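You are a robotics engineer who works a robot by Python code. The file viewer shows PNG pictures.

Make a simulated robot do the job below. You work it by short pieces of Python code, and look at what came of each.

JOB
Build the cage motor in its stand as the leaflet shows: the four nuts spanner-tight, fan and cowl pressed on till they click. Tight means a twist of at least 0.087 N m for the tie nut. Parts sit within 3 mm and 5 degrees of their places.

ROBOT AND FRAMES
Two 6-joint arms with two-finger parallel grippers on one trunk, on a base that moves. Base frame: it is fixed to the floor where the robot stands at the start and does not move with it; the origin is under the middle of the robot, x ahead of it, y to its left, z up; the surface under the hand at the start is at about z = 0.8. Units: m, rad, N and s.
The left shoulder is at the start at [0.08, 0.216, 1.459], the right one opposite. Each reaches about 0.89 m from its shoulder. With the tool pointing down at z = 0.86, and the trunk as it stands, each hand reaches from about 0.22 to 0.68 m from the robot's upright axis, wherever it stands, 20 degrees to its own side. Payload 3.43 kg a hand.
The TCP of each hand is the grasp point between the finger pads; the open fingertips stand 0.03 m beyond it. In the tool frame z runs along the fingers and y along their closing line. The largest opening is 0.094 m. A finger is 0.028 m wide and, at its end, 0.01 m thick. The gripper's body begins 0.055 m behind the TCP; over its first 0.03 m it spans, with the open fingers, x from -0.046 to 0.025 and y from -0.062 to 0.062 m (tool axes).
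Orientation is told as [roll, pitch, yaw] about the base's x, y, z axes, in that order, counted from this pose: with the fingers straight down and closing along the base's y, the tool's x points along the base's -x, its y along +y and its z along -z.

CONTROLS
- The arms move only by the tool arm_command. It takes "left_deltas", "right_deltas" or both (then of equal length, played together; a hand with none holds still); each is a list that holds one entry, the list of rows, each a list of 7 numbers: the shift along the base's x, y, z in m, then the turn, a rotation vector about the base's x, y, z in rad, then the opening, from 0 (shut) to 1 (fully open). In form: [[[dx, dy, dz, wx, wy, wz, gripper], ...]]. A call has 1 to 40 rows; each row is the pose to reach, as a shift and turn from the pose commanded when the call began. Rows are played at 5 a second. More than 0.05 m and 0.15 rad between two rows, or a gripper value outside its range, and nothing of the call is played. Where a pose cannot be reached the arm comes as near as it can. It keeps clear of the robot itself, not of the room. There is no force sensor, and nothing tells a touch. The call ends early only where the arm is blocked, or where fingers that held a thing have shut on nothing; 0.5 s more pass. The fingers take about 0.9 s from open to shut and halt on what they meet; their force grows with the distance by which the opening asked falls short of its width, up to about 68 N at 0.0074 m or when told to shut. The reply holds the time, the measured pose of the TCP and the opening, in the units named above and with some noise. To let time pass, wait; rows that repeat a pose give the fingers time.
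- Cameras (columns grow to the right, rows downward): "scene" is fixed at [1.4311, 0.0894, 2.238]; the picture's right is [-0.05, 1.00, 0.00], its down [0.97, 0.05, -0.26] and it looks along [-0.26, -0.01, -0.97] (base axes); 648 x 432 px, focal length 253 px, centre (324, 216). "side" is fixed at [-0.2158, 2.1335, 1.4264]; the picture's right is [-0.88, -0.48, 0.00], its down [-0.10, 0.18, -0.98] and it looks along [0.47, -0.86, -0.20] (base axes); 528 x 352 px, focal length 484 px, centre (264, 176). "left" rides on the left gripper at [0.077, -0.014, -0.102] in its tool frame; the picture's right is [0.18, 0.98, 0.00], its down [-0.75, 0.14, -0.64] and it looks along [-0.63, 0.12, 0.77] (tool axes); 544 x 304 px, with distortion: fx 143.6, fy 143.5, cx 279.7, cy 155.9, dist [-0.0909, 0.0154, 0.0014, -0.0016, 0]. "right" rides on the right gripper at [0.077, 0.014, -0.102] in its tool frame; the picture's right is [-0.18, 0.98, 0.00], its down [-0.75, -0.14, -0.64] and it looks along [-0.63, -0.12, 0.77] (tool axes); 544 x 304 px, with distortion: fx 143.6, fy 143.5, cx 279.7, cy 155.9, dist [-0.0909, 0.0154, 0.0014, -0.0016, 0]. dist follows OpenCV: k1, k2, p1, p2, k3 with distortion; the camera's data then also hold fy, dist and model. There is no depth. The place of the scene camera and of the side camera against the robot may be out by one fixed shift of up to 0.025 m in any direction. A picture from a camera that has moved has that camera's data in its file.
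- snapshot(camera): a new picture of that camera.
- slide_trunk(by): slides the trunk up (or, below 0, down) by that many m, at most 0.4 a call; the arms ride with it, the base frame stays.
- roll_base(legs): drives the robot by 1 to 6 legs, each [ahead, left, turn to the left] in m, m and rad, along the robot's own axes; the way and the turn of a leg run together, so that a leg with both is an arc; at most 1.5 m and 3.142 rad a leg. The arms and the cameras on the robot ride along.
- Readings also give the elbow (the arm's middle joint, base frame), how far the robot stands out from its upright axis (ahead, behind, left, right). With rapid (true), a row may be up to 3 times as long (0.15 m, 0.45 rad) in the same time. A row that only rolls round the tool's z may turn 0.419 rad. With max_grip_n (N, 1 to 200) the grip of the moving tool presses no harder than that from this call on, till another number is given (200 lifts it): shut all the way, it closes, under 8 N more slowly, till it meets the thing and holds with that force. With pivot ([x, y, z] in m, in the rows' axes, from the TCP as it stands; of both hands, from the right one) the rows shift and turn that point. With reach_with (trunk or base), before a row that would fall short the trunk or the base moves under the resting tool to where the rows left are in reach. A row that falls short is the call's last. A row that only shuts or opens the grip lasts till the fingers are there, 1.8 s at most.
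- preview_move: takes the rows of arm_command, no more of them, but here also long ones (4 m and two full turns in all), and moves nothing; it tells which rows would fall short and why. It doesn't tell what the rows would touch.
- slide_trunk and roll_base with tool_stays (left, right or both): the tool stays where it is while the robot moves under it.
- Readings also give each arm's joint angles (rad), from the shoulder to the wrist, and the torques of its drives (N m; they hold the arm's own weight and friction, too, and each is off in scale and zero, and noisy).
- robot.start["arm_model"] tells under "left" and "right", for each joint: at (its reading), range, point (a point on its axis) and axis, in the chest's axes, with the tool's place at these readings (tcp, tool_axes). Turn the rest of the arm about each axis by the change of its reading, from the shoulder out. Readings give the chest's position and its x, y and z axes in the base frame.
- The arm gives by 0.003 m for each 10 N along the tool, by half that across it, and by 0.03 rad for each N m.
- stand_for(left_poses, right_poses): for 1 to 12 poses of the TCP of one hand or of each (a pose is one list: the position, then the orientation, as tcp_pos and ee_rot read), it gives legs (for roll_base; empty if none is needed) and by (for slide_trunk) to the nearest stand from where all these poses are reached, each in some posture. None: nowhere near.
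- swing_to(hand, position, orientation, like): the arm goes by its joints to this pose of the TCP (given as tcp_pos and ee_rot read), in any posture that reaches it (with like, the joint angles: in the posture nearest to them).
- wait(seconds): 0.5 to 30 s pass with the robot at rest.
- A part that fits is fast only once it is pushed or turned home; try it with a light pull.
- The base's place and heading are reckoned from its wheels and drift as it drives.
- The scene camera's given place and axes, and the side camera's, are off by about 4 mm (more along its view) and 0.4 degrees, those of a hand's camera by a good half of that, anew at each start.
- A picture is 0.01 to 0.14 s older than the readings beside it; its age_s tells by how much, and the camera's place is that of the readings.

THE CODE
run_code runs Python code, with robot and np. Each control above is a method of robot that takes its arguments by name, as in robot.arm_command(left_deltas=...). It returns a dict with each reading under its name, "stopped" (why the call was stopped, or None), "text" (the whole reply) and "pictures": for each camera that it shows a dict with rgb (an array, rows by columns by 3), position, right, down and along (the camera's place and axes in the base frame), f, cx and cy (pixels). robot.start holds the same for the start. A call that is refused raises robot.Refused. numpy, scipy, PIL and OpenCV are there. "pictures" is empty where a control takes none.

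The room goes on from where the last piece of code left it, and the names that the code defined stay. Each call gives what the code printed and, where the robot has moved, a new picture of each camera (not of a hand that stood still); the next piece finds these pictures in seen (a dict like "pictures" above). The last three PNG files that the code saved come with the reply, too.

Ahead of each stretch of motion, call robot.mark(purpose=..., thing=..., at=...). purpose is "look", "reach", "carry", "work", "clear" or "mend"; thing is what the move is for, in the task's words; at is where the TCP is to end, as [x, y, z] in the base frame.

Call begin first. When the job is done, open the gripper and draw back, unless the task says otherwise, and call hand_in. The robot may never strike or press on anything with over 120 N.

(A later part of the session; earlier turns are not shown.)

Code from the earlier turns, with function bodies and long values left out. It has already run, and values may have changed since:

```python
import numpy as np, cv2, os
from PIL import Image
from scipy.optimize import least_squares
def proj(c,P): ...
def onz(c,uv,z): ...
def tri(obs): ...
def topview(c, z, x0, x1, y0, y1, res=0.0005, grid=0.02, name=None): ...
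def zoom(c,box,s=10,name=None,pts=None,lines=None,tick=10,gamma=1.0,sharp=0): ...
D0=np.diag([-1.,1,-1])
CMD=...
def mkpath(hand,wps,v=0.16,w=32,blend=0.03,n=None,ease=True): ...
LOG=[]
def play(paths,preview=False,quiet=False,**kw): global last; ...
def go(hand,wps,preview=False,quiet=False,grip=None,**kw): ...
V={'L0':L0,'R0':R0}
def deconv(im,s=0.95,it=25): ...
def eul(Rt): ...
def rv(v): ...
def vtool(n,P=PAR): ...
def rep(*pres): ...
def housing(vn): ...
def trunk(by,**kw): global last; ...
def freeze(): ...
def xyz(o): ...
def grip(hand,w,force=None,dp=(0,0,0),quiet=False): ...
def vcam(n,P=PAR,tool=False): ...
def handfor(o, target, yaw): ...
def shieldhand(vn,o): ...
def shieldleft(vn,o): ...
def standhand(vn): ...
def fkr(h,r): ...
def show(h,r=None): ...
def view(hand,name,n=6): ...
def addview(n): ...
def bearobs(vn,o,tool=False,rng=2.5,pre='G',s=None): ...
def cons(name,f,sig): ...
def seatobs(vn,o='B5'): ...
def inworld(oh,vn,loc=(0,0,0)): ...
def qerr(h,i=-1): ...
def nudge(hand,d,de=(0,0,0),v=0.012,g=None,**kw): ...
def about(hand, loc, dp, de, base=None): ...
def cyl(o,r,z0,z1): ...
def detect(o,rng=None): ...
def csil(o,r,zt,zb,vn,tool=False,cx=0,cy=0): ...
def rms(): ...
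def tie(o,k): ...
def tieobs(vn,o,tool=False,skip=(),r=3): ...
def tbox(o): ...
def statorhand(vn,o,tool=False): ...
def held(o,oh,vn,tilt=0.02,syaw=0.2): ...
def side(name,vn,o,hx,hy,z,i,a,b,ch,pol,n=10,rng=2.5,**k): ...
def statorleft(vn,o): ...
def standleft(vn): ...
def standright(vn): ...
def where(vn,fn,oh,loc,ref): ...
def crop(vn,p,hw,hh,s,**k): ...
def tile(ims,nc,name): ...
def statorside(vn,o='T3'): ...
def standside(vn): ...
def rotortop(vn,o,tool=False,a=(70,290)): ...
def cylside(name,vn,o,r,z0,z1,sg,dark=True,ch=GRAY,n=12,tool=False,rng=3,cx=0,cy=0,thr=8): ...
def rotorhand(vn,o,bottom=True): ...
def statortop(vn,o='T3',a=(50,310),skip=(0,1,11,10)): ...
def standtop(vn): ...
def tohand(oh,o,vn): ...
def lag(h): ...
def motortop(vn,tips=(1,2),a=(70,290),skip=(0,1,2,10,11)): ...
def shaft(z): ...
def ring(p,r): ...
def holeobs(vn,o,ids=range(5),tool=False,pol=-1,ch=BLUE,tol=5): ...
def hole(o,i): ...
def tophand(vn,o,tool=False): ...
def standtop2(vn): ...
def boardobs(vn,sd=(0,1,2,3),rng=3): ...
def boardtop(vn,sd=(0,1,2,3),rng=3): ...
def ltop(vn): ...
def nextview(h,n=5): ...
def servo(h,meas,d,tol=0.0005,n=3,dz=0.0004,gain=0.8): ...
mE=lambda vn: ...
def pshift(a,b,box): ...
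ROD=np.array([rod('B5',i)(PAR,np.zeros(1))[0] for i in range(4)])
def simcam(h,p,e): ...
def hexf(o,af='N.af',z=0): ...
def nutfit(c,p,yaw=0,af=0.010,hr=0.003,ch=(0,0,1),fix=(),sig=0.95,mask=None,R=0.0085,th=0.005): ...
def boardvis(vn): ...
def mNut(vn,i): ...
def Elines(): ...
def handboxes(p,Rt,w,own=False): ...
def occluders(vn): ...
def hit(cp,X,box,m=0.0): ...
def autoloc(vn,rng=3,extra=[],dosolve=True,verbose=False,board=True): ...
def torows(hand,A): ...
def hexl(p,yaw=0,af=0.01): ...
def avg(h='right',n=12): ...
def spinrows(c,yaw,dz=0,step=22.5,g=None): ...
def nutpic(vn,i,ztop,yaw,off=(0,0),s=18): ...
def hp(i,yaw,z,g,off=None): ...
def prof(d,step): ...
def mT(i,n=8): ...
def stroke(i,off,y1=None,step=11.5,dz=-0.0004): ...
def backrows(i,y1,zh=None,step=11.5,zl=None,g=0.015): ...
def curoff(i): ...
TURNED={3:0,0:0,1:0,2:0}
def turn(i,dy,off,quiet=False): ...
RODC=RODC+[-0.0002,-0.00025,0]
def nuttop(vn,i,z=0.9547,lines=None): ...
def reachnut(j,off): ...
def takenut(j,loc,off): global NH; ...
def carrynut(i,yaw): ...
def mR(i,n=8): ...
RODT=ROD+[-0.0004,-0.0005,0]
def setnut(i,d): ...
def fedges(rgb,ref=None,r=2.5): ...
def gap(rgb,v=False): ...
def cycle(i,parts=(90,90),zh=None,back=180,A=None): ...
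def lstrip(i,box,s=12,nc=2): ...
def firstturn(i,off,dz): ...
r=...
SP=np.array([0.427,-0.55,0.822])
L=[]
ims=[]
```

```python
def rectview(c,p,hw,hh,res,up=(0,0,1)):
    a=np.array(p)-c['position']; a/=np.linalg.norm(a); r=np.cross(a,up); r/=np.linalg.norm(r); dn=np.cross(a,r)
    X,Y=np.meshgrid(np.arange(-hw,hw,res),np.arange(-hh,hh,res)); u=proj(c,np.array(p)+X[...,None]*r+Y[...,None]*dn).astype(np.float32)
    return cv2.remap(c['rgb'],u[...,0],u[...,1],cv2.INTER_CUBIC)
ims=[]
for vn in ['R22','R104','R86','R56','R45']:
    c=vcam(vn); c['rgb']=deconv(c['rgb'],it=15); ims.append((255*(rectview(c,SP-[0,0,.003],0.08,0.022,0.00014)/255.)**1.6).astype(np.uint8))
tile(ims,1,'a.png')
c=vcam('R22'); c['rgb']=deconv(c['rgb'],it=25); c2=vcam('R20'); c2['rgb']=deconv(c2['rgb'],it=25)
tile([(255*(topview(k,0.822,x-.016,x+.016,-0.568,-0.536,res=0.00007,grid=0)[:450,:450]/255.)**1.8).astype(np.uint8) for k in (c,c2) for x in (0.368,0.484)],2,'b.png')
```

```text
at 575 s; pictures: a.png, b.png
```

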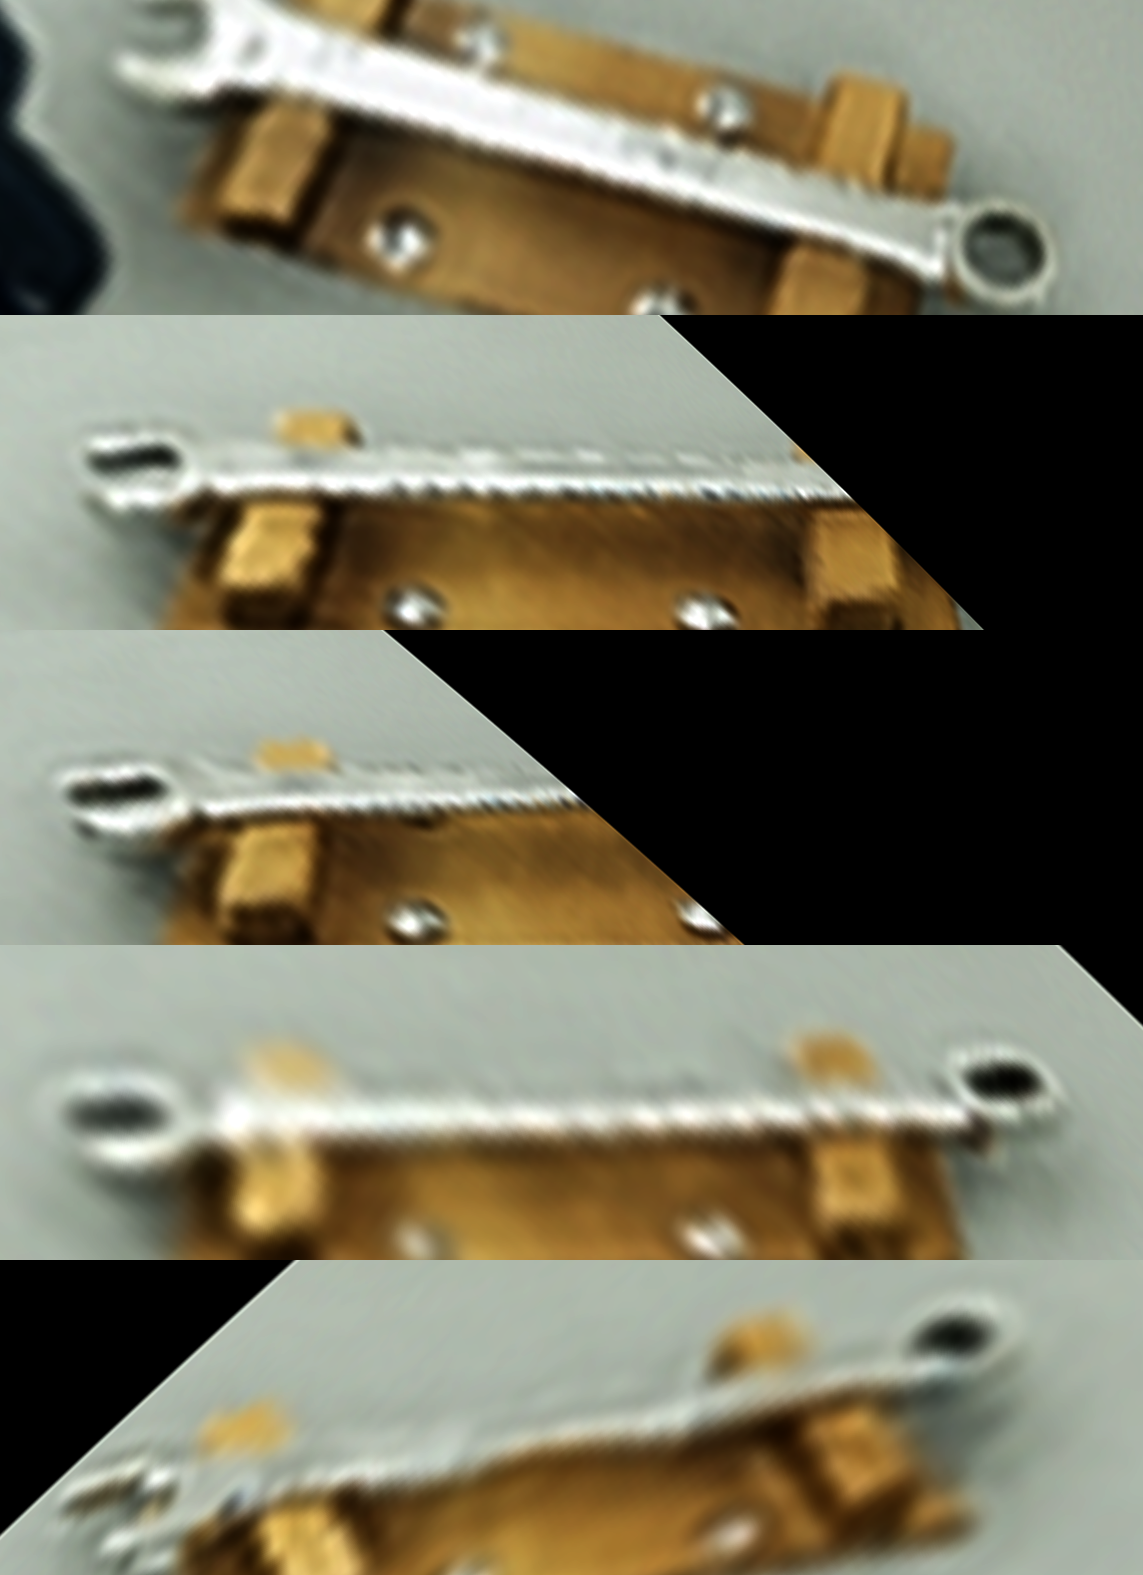

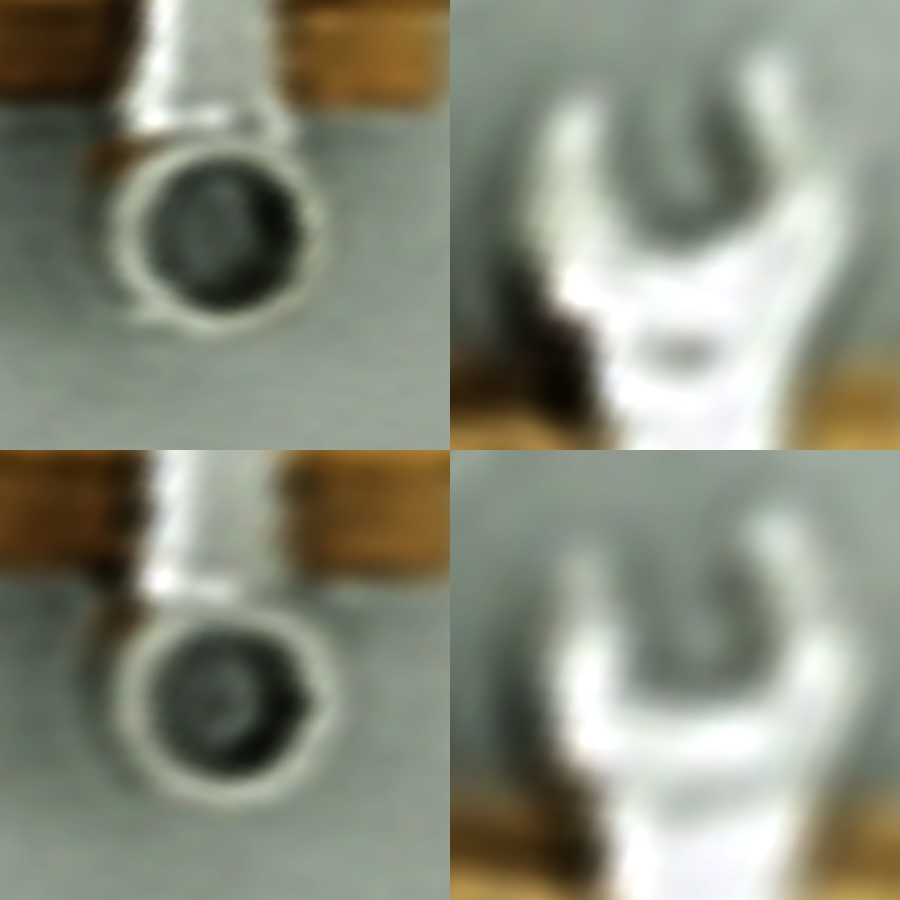

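```python
robot.mark(purpose='clear',thing='nut',at=[0.42,-0.03,1.0])
grip('right',0.026)
robot.mark(purpose='reach',thing='spanner',at=[0.42,-0.551,0.843])
c=CMD['right']
A=mkpath('right',[(c['p']+[0,0,0.03],None,None),((0.43,-0.23,1.012),(0,0,-22),None),((0.4205,-0.551,0.90),(0,0,-1),None),((0.4205,-0.551,0.863),(0,0,-1),None)],v=0.16,w=40,blend=0.015)
print(A[:6,:3].round(4).tolist())
r=play({'right':A},preview=True); assert 'every row' in r['text']
play({'right':A})
vr=nextview('right',20); vl=nextview('left',24); autoloc(vl); print(vr,vl)
c=vcam(vr); c['rgb']=deconv(c['rgb'],it=15); zoom(c,(200,30,360,190),6,'a.png',gamma=1.2)
c=vcam(vl); c['rgb']=deconv(c['rgb'],it=15); zoom(c,(10,110,170,200),7,'b.png',lines=[hexl(np.r_[RODT[1][:2],z],0) for z in (0.9497,0.9547)]);
```

```text
t 575.7 right cmd [ 0.4198 -0.0287  0.9796] [  0.    0.  -52.3] | d [ 0.1 -0.9  2. ] dfk [-0.8  0.4  1.4] drot [0.   0.2  0.08] open 0.0262 tau [0.04, 9.11, -0.32, 7.2, 0.06, -0.21, 0.02]
[[0.4198, -0.0287, 0.9857], [0.4198, -0.0297, 1.0032], [0.421, -0.0527, 1.0098], [0.4226, -0.084, 1.0102], [0.4242, -0.1152, 1.0106], [0.4258, -0.1465, 1.011]]
22 every row is in reach
t 580.6 right cmd [ 0.4205 -0.551   0.863 ] [ 0.  0. -1.] | d [-3.2 -0.1 -0.6] dfk [-2.7 -1.4 -0.5] drot [ 0.11  0.11 -0.15] open 0.0262 tau [0.02, 13.68, -0.25, 6.65, 0.0, -0.32, 0.09]
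R120 L85
at 581 s; pictures: scene, right, side, a.png, b.png
```

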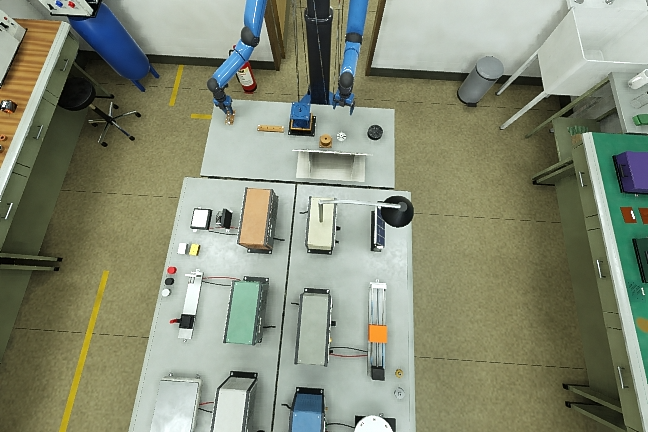

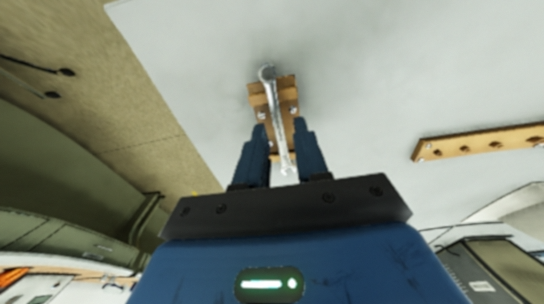

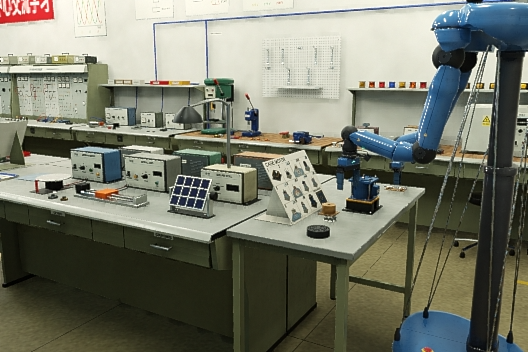

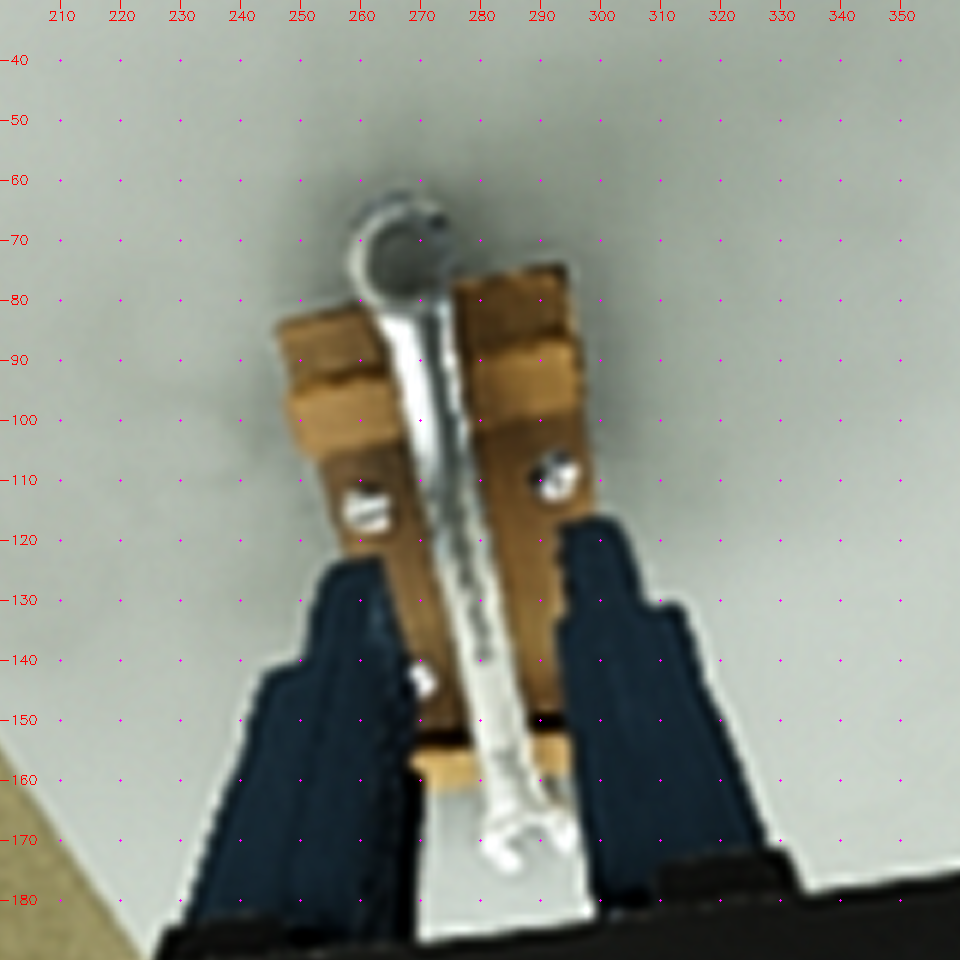

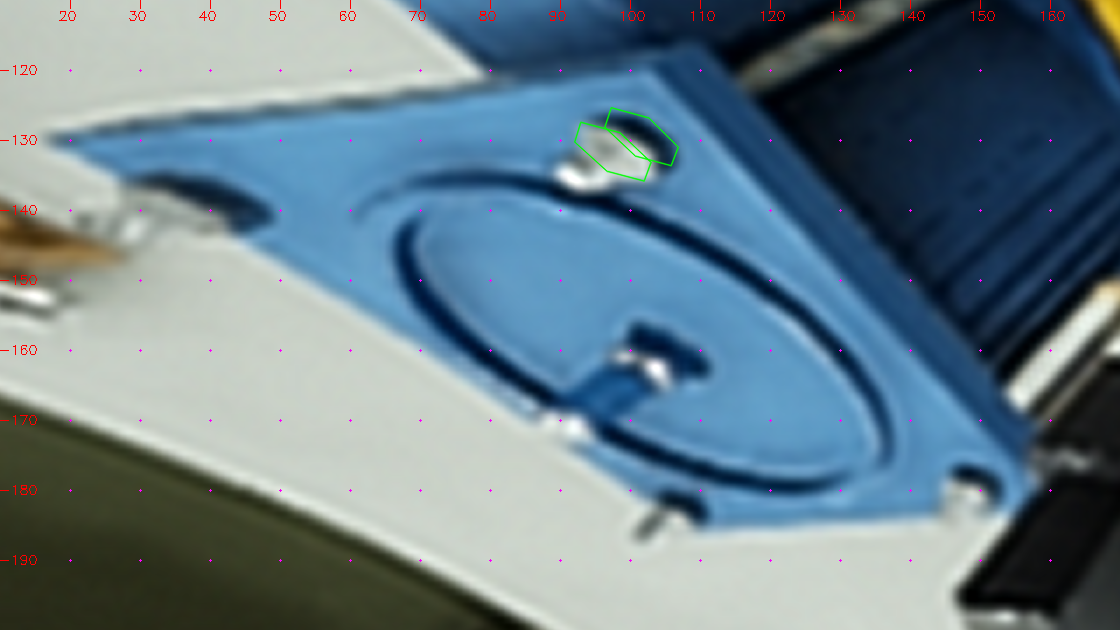

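```python
for vn in ['R120','R22','R20']:
    try: boardvis(vn); rep('v'+vn)
    except Exception as e: print(vn,e)
ims=[]
for vn in ['R120','R22','R104','R34']:
    c=vcam(vn); c['rgb']=deconv(c['rgb'],it=12); ims.append(topview(c,0.816,0.35,0.50,-0.58,-0.52,res=0.0002,grid=0.01)[:750,:300])
tile(ims,4,'a.png')
def darkc(vn,p,r=0.007):
    c=vcam(vn); p=np.array(p,float)
    for it in range(4):
        t=topview(c,p[2],p[0]-r,p[0]+r,p[1]-r,p[1]+r,res=0.0002,grid=0).astype(float).mean(2); n,m=t.shape
        X,Y=np.meshgrid(p[0]+r-np.arange(n)*0.0002,p[1]+r-np.arange(m)*0.0002,indexing='ij'); k=np.hypot(X-p[0],Y-p[1])<r*0.93
        lo,hi=np.percentile(t[k],[5,90]); w=np.clip((0.35*lo+0.65*hi-t)/(0.3*(hi-lo)),0,1)*k; p[:2]=(w*X).sum()/w.sum(),(w*Y).sum()/w.sum()
    return c,proj(c,p[None])[0],p
ob=[]
for vn,p in [('R120',(0.3675,-0.551)),('R22',(0.3675,-0.551)),('R20',(0.3665,-0.552)),('R34',(0.366,-0.55)),('R56',(0.367,-0.547))]:
    c,u,q=darkc(vn,p+(0.822,)); ob.append((c,u)); print(vn,q)
print(tri(ob))
```

```text
vR120 x=-0.41(0.34) y=0.51(0.35) z=0.62(0.33) a=0.07(0.06) b=-0.03(0.07) c=0.03(0.06)
vR22 x=-0.59(0.26) y=0.19(0.41) z=0.48(0.35) a=0.04(0.06) b=-0.01(0.07) c=0.07(0.06)
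vR20 x=-0.07(0.09) y=0.32(0.07) z=0.30(0.13) a=0.08(0.04) b=0.02(0.06) c=0.04(0.03)
R120 [ 0.3656 -0.5506  0.822 ]
R22 [ 0.3668 -0.5524  0.822 ]
R20 [ 0.3662 -0.5522  0.822 ]
R34 [ 0.3656 -0.5505  0.822 ]
R56 [ 0.3665 -0.547   0.822 ]
(array([ 0.3661, -0.5519,  0.8204]), array([-1.2583,  0.6296,  0.9473, -0.8464,  0.8481, -0.1119,  0.2835,  0.287 , -0.6334,  0.4447]))
at 581 s; pictures: a.png
```

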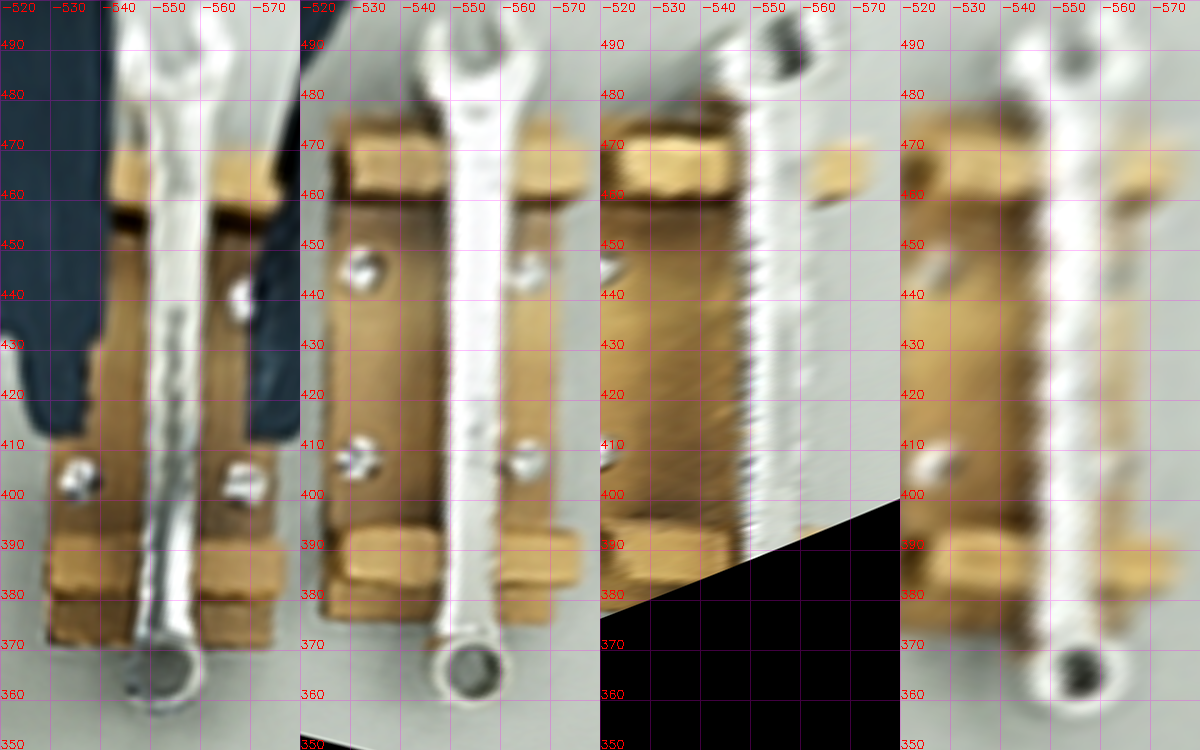

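```python
go('right',[((0.4198,-0.5543,0.8385),(0,0,-1.9),0.022)],v=0.05)
vr=nextview('right',16); boardvis(vr); p,Rt=vtool(vr); print(p,eul(Rt))
c=vcam(vr,tool='H'); c['rgb']=deconv(c['rgb'],it=15)
a=topview(c,0.816-p[2],-0.07,0.07,-0.03,0.03,res=0.00015,grid=0.01); Image.fromarray(a).save('a.png')
```

```text
t 582.4 right cmd [ 0.4198 -0.5543  0.8385] [ 0.   0.  -1.9] | d [-0.1  1.1  1.1] dfk [-0.1  0.9  0.2] drot [ 0.19 -0.04 -0.11] open 0.0234 tau [-0.11, 14.47, -0.18, 5.63, 0.02, -0.14, 0.09]
[ 0.4196 -0.5529  0.84  ] [ 0.2608 -0.0395 -1.976 ]
at 582 s; pictures: scene, right, side, a.png
```

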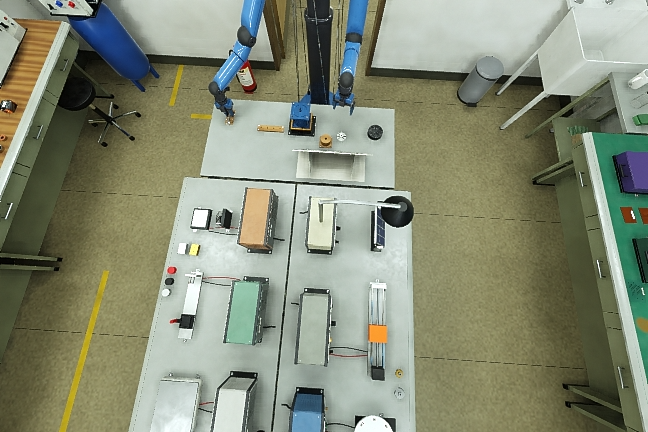

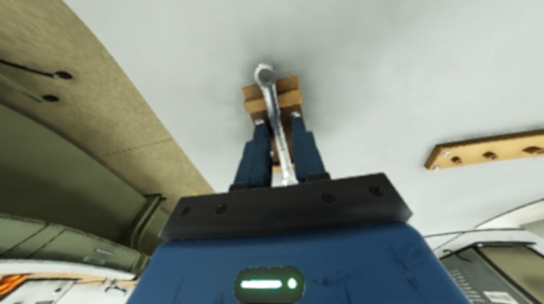

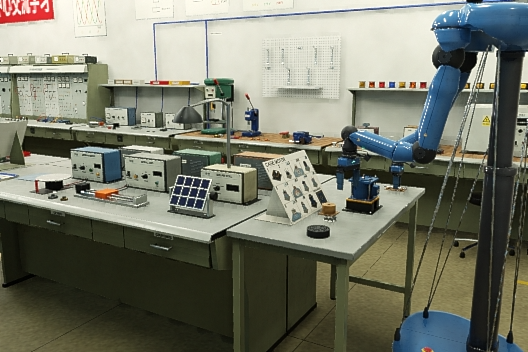

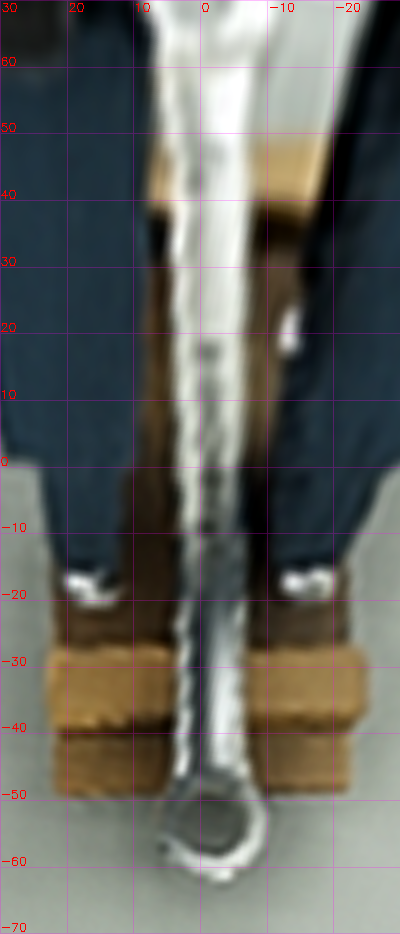

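```python
grip('right',0,force=50,dp=(0,-0.0010,0))
vs0=nextview('right',24); boardvis(vs0); SPPUT=dict(CMD['right']); SPTOOL=vtool(vs0); print(vs0,SPTOOL[0],eul(SPTOOL[1]),gap(V[vs0]['rgb']))
c=vcam(vs0,tool='H'); c['rgb']=deconv(c['rgb'],it=25)
Image.fromarray(topview(c,-0.020,-0.065,-0.038,-0.0135,0.0135,res=0.00004,grid=0.005)).save('b.png')
def hexscan(c,p,R=0.0088,sig=0.95,af=0.0104,mask=None,yaws=np.arange(0,60,10)):
    p=np.array(p); u=proj(c,p[None])[0]; rr=np.abs(proj(c,ring(p,R))-u).max(0)+4; x0,y0=(u-rr).astype(int); x1,y1=(u+rr).astype(int)+1; S=4
    if x0<0 or y0<0 or x1>544 or y1>304: return None
    U,W=np.meshgrid(x0+(np.arange((x1-x0)*S)+.5)/S-.5,y0+(np.arange((y1-y0)*S)+.5)/S-.5); uv=np.stack([U,W],-1).reshape(-1,2)
    pl=lambda t:onz(c,uv,p[2]+t).reshape(U.shape+(3,))[...,:2]-p[:2]
    Gs=[pl(-t) for t in np.linspace(0,.005,5)]; Rs=[pl(t) for t in np.linspace(0,.007,6)]; G=Gs[0]
    px=np.sqrt(np.linalg.norm(G[0,1]-G[0,0])*np.linalg.norm(G[1,0]-G[0,0])); im=255*(c['rgb'][y0:y1,x0:x1]/255.)**1.6
    dn=lambda a:cv2.resize(cv2.GaussianBlur(a,(0,0),sig*S),(x1-x0,y1-y0),interpolation=cv2.INTER_AREA)
    g=cv2.resize(G,(x1-x0,y1-y0),interpolation=cv2.INTER_AREA); m=np.hypot(g[...,0],g[...,1])<R
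    if mask is not None: m&=mask(g)
    def model(x):
        o=x[:2]*1e-3; a=np.radians(x[2]+30+60*np.arange(3)); N=np.stack([np.cos(a),np.sin(a)])
        hx=lambda G:np.clip(.5+(af/2-np.abs((G-o)@N).max(-1))/px,0,1); ci=lambda G:np.clip(.5+(0.0028-np.linalg.norm(G-o,axis=-1))/px,0,1)
        T=ci(Rs[-1]); Ra=np.maximum.reduce([ci(a) for a in Rs]); H=hx(G)*(1-Ra); Al=np.maximum(np.maximum.reduce([hx(a) for a in Gs]),Ra); Sd=np.clip(Al-H-Ra,0,1); d=(G-o)*100
        B=[dn(T)]+[dn(k*w) for k in (Ra-T,H,Sd,1-Al) for w in (1,d[...,0],d[...,1])]
        A=np.stack([b[m] for b in B],1); w=np.linalg.lstsq(A,im[m],rcond=3e-3)[0]; return (A@w-im[m]).ravel()
    best=None
    for y in yaws:
        r=least_squares(lambda v:model(v-100),np.array([0,0,y])+100.,diff_step=3e-4,x_scale=[1,1,10],max_nfev=12)
        if best is None or r.cost<best.cost: best=r
    x=best.x-100; alt=least_squares(lambda v:model(np.r_[v-100,x[2]+30]),x[:2]+100,diff_step=3e-4,max_nfev=8)
    return x[0],x[1],x[2]%60,np.sqrt(np.mean(best.fun**2)),np.sqrt(np.mean(alt.fun**2))
for i,vs in [(3,['R65','R70','R73','R88','R92','R96','R111']),(2,['R84','R106','R108','R110','R114','R92','L85']),(0,['R102','R111','L85']),(1,['L85'])]:
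    for vn in vs:
        r=hexscan(vcam(vn),np.r_[ROD[i][:2],0.9547],yaws=(0,20,40))
        print(i,vn,None if r is None else np.round(r,1))
```

```text
t 583.2 right cmd [ 0.4198 -0.5553  0.8385] [ 0.   0.  -1.9] | d [0.7 0.4 2.1] dfk [0.3 0.7 0.7] drot [ 0.19 -0.04 -0.06] open 0.01 tau [-0.05, 14.14, -0.28, 6.04, 0.13, -0.21, -0.01]
R122 [ 0.4199 -0.554   0.8403] [ 0.2634 -0.0519 -1.9356] 10.612730370189219
3 R65 [-0.3 -0.6  3.6  9.9 10.5]
3 R70 [-0.6  0.8  2.  10.1 12.6]
3 R73 [-0.6  0.8  0.8 10.9 13.9]
3 R88 [-0.6 -1.2 46.5 13.  18.1]
3 R92 None
3 R96 [-1.  -1.1 45.2 16.  21.3]
3 R111 [-1.5 -1.9 51.4 10.1 11.5]
2 R84 [-1.2  0.8  2.   4.1  4.2]
2 R106 [-1.  -0.8 10.8  8.4 11. ]
2 R108 [-0.7 -0.9 11.   8.5 11.2]
2 R110 [-0.5 -1.1 11.9  9.6 11.9]
2 R114 [-0.7 -0.6  9.8 11.2 13.6]
2 R92 [ 0.7 -0.4 42.9  8.   8.4]
2 L85 [-0.8 -1.3 10.7  6.2  8. ]
0 R102 [-1.3  1.5 26.2  9.5  9.9]
0 R111 [-1.4 -0.6 10.4 16.7 19.3]
0 L85 [-2.1  2.6  5.9  6.3  6.5]
1 L85 [-0.1  0.4 20.4  6.3  8. ]
at 583 s; pictures: scene, right, side, b.png
```

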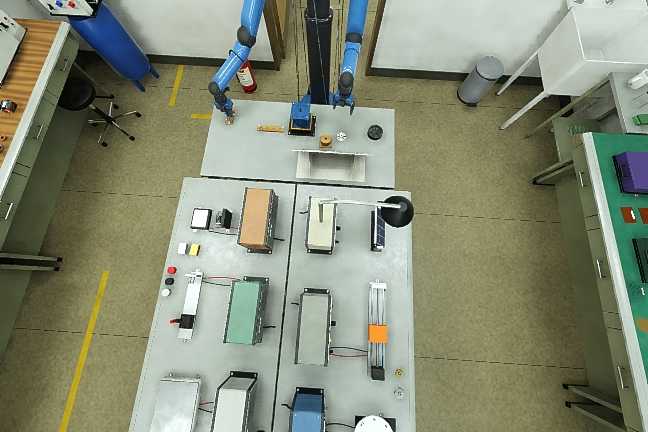

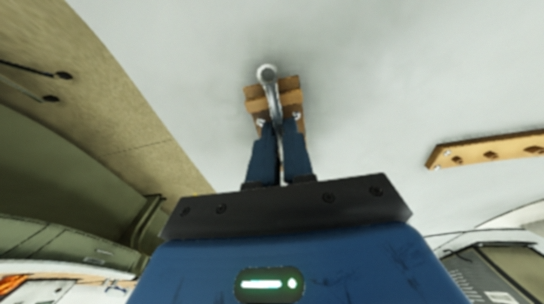

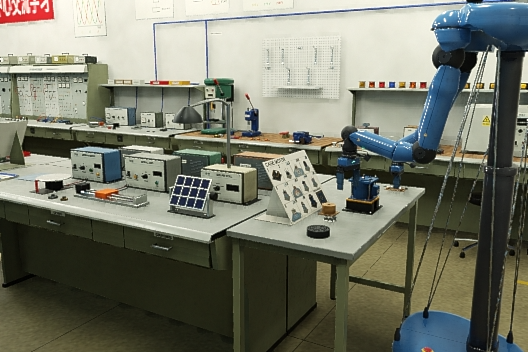

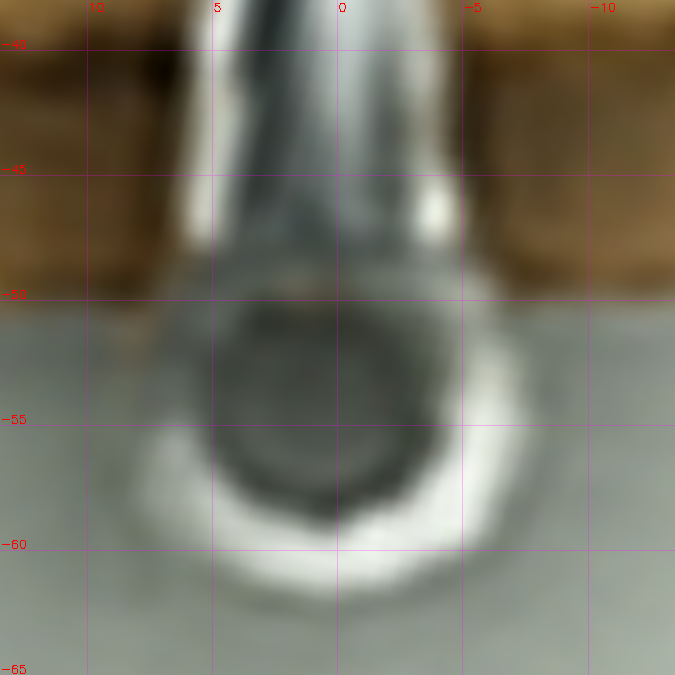

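```python
RG=np.array([-0.0538,0.0004,-0.028])
def sp(i,yaw,z,d=(0,0)):
    o=rv([0,0,np.radians(yaw)])@RG; return np.r_[RODC[i][0]+d[0]-o[0],RODC[i][1]+d[1]-o[1],z]
print(RODC-ROD,RODT-ROD)
robot.mark(purpose='carry',thing='spanner',at=[float(x) for x in sp(3,0,0.978)])
c=CMD['right']; t=sp(3,0,0.996,(0,-0.019))
A=mkpath('right',[(c['p']+[0,0,0.04],None,None),((0.545,-0.23,1.002),(0,0,0),None),(t,(0,0,0),None)],v=0.16,blend=0.03)
r=play({'right':A},preview=True); assert 'every row' in r['text']
play({'right':A})
vr=nextview('right',24); autoloc(vr); vl=nextview('left',16); autoloc(vl); print(vr,vl)
print(hexscan(vcam(vr),np.r_[ROD[3][:2],0.9547]))
c=vcam(vr,tool='H'); c['rgb']=deconv(c['rgb'],it=25)
tile([nuttop(vr,3),topview(c,-0.020,-0.066,-0.042,-0.012,0.012,res=0.00005,grid=0.005)[:480,:480]],2,'a.png')
p,Rt=vtool(vr); rb=p+Rt@D0@RG; c=vcam(vl); c['rgb']=deconv(c['rgb'],it=15)
zoom(c,(70,165,150,215),12,'b.png',lines=[ring(rb,.0077),ring(rb+[0,0,.008],.0077)]);
```

```text
[[-0.0013  0.001   0.    ]
 [-0.0009  0.0008  0.    ]
 [-0.0015  0.0001  0.    ]
 [-0.0012 -0.0002  0.    ]] [[-0.0001 -0.0015  0.    ]
 [-0.0004 -0.0002  0.    ]
 [-0.0004  0.0003  0.    ]
 [-0.0004 -0.0005  0.    ]]
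19 every row is in reach
t 587.4 right cmd [ 0.5644 -0.1454  0.996 ] [0. 0. 0.] | d [-1.9 -1.   0.4] dfk [-1.7  1.  -0.2] drot [-0.11 -0.02 -0.02] open 0.01 tau [-0.28, 14.57, -0.17, 6.86, 0.12, -0.14, 0.06]
R123 L86
(np.float64(-0.5539346693064715), np.float64(-0.2707406351842252), np.float64(50.14789532420808), np.float64(7.145779528460123), np.float64(8.182589821807412))
at 587 s; pictures: scene, right, side, a.png, b.png
```

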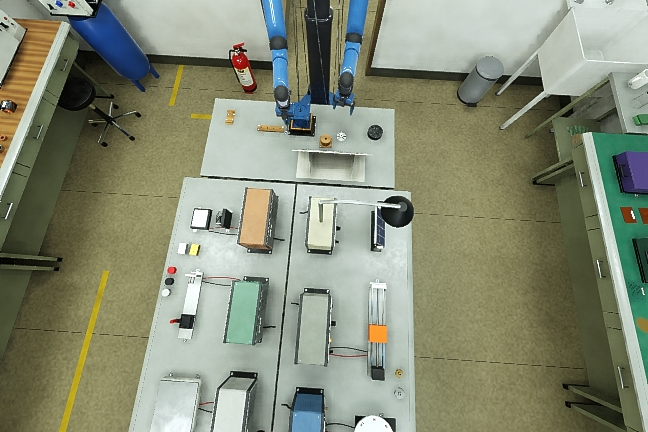

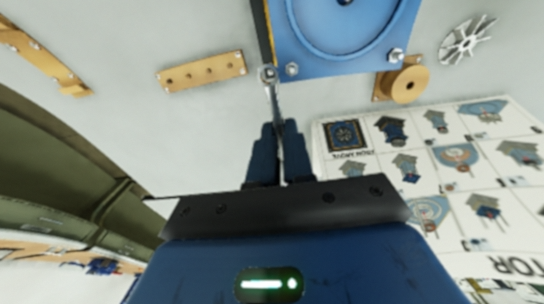

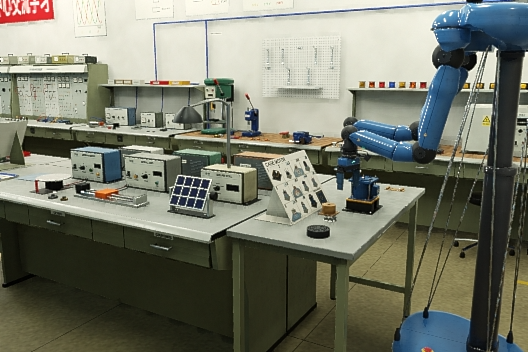

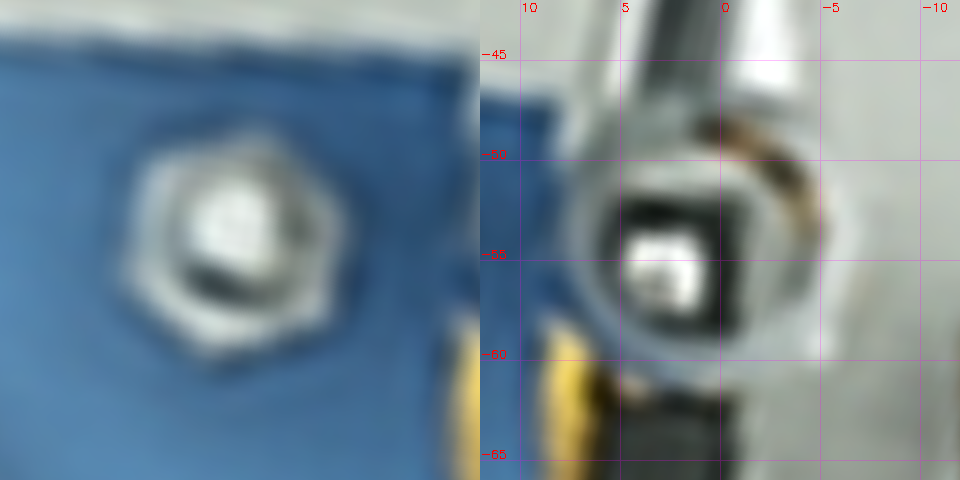

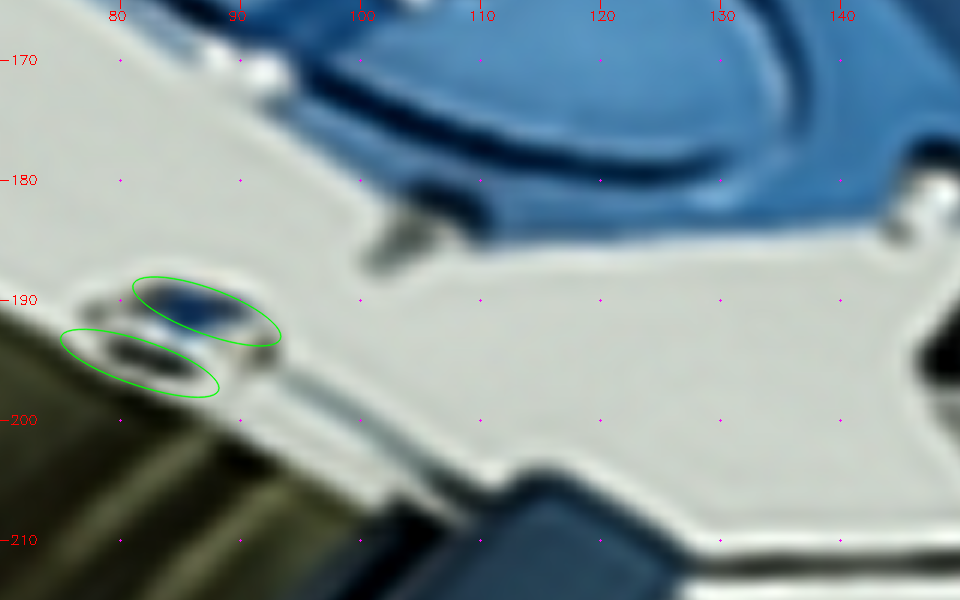

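```python
RG=np.array([-0.0538,0.0004,-0.0278]); NP={3:ROD[3][:2]+(-0.00055,-0.0003)}
def mS(i,n=10):
    vn=nextview('right',n); autoloc(vn); p,Rt=vtool(vn); d=p+Rt@D0@RG-np.r_[NP[i],0.9497]
    print(vn,'ring - nut',(d*1000).round(2),'tcp-cmd',((p-CMD['right']['p'])*1000).round(2),'tool',eul(Rt).round(2)); return vn,d
def ringpic(vn):
    c=vcam(vn,tool='H'); c['rgb']=deconv(c['rgb'],it=25); return topview(c,-0.021,RG[0]-.012,RG[0]+.012,RG[1]-0.012,RG[1]+0.012,res=0.00005,grid=0)[:480,:480]
def leftpic(vr,i,s=16):
    vl=nextview('left',16); autoloc(vl); p,Rt=vtool(vr); rb=p+Rt@D0@RG; c=vcam(vl); c['rgb']=deconv(c['rgb'],it=15); u=proj(c,(ROD[i]-[0,0,.005])[None])[0].round(); h=240//s
    return zoom(c,(u[0]-h,u[1]-h,u[0]+h,u[1]+h),s,tick=5,lines=[ring(rb,.0077)])
p,Rt=vtool(vr); print((p-CMD['right']['p'])*1000)
go('right',[(sp(3,-8,0.9945,(0.0005,0)),(0,0,-8),None),(sp(3,-8,0.9840,(0.0005,0)),None,None)],v=0.04,blend=0.003)
vr,d=mS(3); tile([ringpic(vr),leftpic(vr,3)],2,'a.png')
```

```text
[-1.3965  0.2123  0.0878]
t 588.9 right cmd [ 0.5643 -0.1339  0.984 ] [ 0.  0. -8.] | d [-0.8  1.7  1.3] dfk [-0.9  1.5  1.5] drot [-0.15  0.2   0.31] open 0.01 tau [0.44, 14.9, -0.3, 6.89, 0.02, -0.18, 0.01]
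R124 ring - nut [-0.61  0.08  8.87] tcp-cmd [-0.25  0.32  2.18] tool [-0.13  0.21 -7.63]
at 589 s; pictures: scene, right, side, a.png
```

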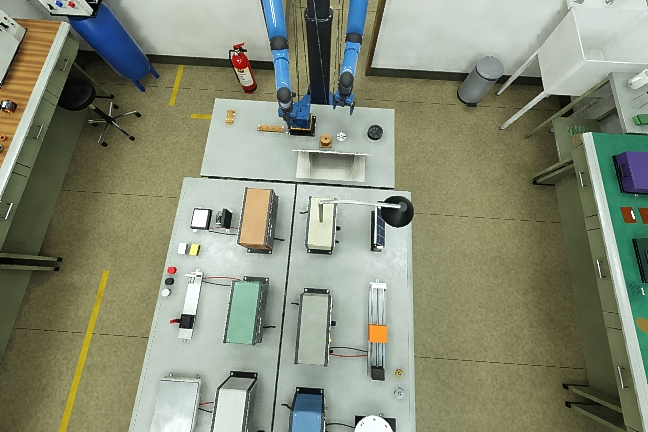

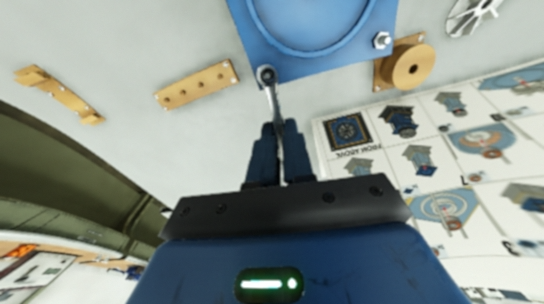

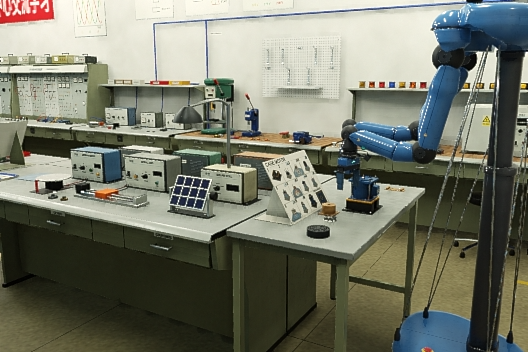

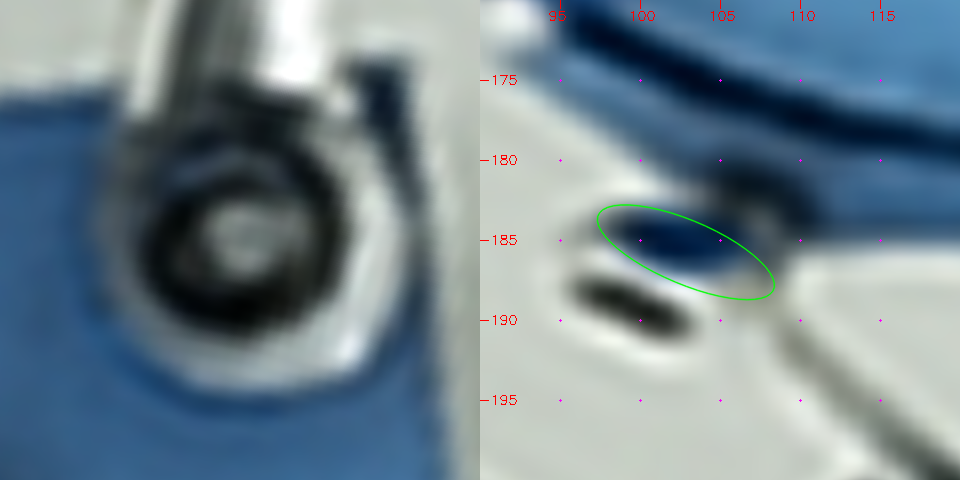

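```python
RG[1]=0.0001
nudge('right',[0.0005,-0.0001,-0.0068],v=0.012)
vr,d=mS(3); tile([ringpic(vr),leftpic(vr,3)],2,'a.png')
```

```text
t 590.4 right cmd [ 0.5648 -0.134   0.9772] [ 0.  0. -8.] | d [-0.7 -0.6  5.4] dfk [-1.3 -0.   4.1] drot [0.01 0.61 0.05] open 0.01 tau [-0.18, 11.85, -0.17, 5.81, 0.26, 0.39, 0.16]
R125 ring - nut [-0.87 -1.25  4.94] tcp-cmd [-0.83 -0.86  4.7 ] tool [-0.07  0.57 -7.85]
at 590 s; pictures: scene, right, side, a.png
```

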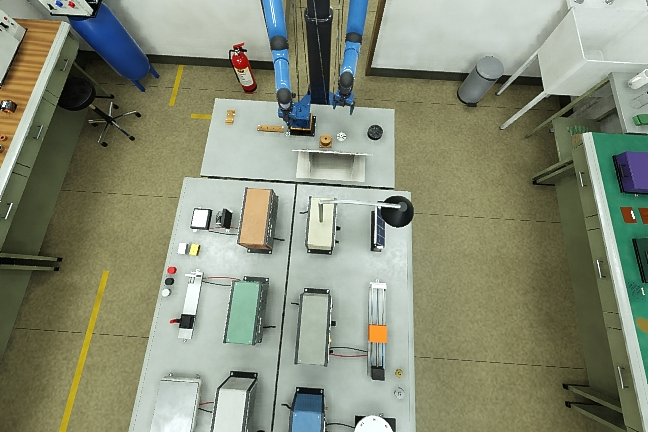

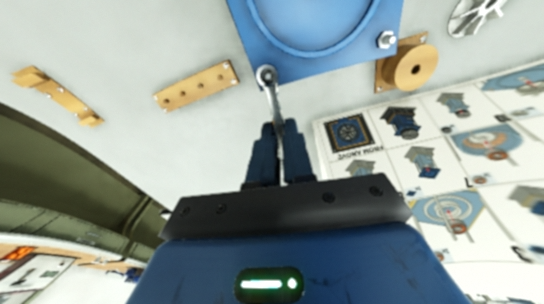

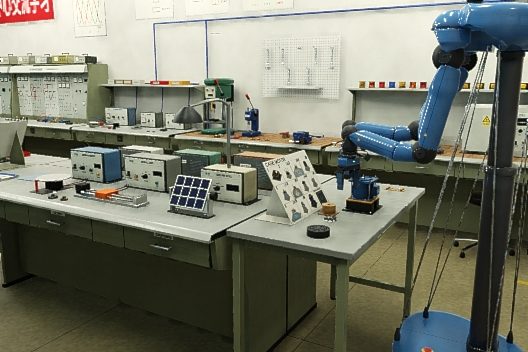

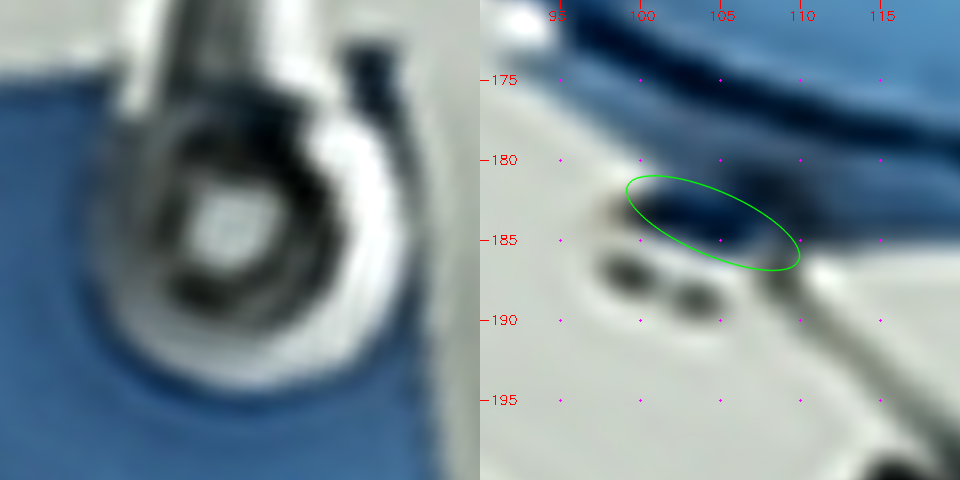

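```python
def srot(dyaw,dp=(0,0,0),rate=3.0,quiet=False,n=None):
    c=dict(CMD['right']); n=n or max(2,int(np.ceil(abs(dyaw)/rate)),int(np.ceil(np.linalg.norm(dp)/0.0025))); A=[]
    for t in np.arange(1,n+1)/n:
        p,e=about('right',RG,np.array(dp)*t,np.array([0,0,dyaw*t]),c); A.append(np.r_[p,e,c['g']])
    return play({'right':np.array(A)},quiet=quiet)
srot(-3,(0.0005,0.0008,0.0012))
vr,d=mS(3); tile([ringpic(vr),leftpic(vr,3)],2,'a.png')
```

```text
t 591.3 right cmd [ 0.5648 -0.1359  0.9784] [  0.   0. -11.] | d [-0.9 -1.2  1.8] dfk [-1.1  0.1  1.9] drot [ 0.11 -0.   -0.09] open 0.01 tau [-0.83, 14.89, -0.27, 6.96, 0.15, -0.19, 0.05]
R126 ring - nut [-0.39 -0.67  3.47] tcp-cmd [-1.12 -1.35  2.47] tool [  0.16   0.1  -11.04]
at 591 s; pictures: scene, right, side, a.png
```

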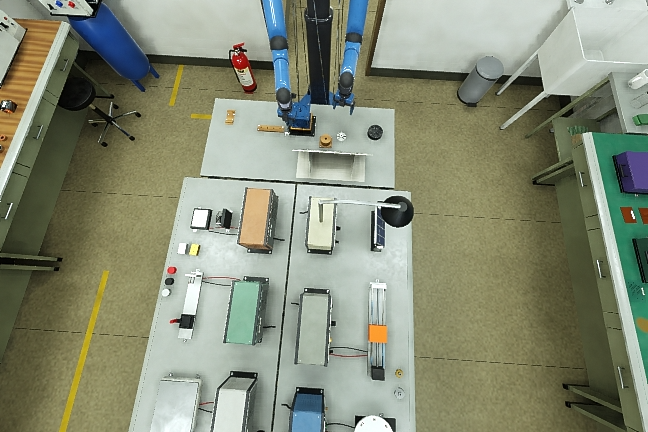

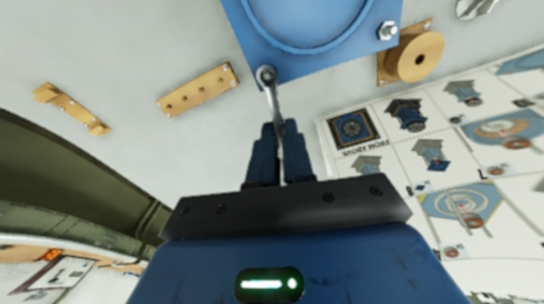

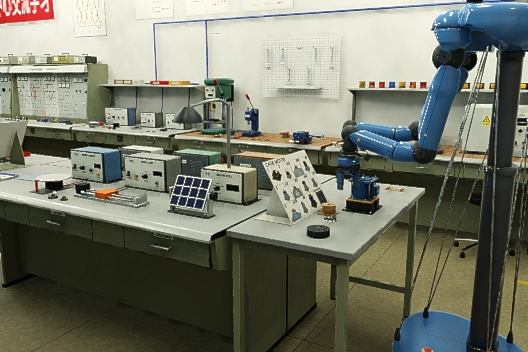

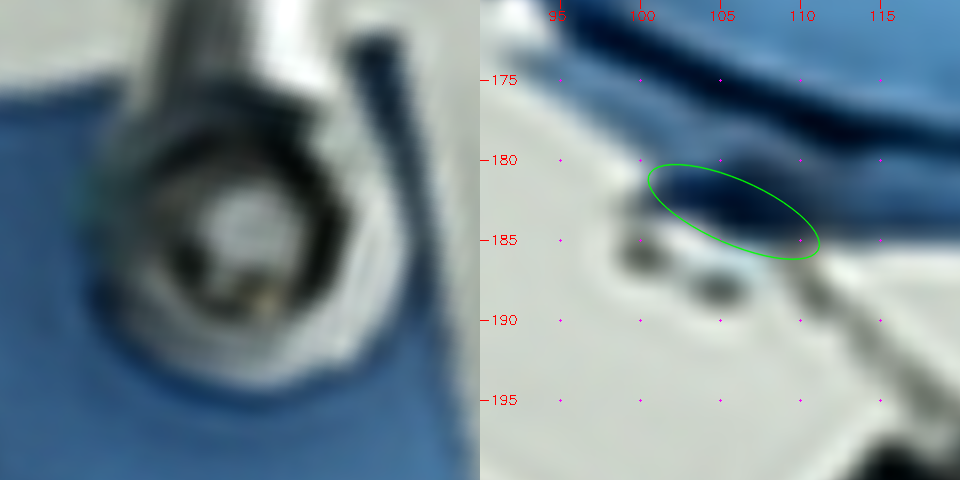

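```python
T7=np.array([l[1]['right_joint torques'][6] for l in LOG if l[1]['right_opening']>0.013]); print('tau7 free',T7.mean(),T7.std(),len(T7)); T70=T7.mean()
robot.mark(purpose='work',thing='nut',at=[float(x) for x in sp(3,-25,0.978)])
nudge('right',[0,-0.0002,-0.0028],v=0.012)
vr,d=mS(3); ref3=vr
def ringshift(a,b):
    # shift of the spanner's shank and ring in the hand's picture (px), from its edges
    f=lambda v:cv2.GaussianBlur(V[v]['rgb'][58:120,250:292].astype(np.float32).mean(2),(0,0),0.7)
    return np.round(cv2.phaseCorrelate(f(a),f(b),cv2.createHanningWindow((42,62),cv2.CV_32F))[0],2)
srot(-4); vr,d=mS(3); print(ringshift(ref3,vr))
tile([ringpic(ref3),ringpic(vr)],2,'a.png')
```

```text
tau7 free 0.06393442622950819 0.029933187268993317 122
t 592.1 right cmd [ 0.5648 -0.1361  0.9756] [  0.   0. -11.] | d [-1.4  0.5  1.5] dfk [-1.  -0.1  2.1] drot [ 0.16  0.07 -0.15] open 0.01 tau [0.04, 14.9, -0.2, 7.22, 0.01, 0.05, 0.03]
R127 ring - nut [-0.42 -0.66  1.  ] tcp-cmd [-1.11 -1.19  2.7 ] tool [  0.23   0.21 -11.05]
t 592.8 right cmd [ 0.564  -0.1398  0.9756] [  0.   0. -15.] | d [-1.5 -0.9  1.7] dfk [-1.   0.4  1.3] drot [0.25 0.19 0.14] open 0.01 tau [0.19, 14.87, -0.06, 7.86, -0.18, 0.25, 0.1]
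R128 ring - nut [-0.26 -1.02  0.44] tcp-cmd [-0.83 -1.39  1.98] tool [  0.25   0.38 -14.83]
[ 0.58 -0.2 ]
at 593 s; pictures: scene, right, side, a.png
```

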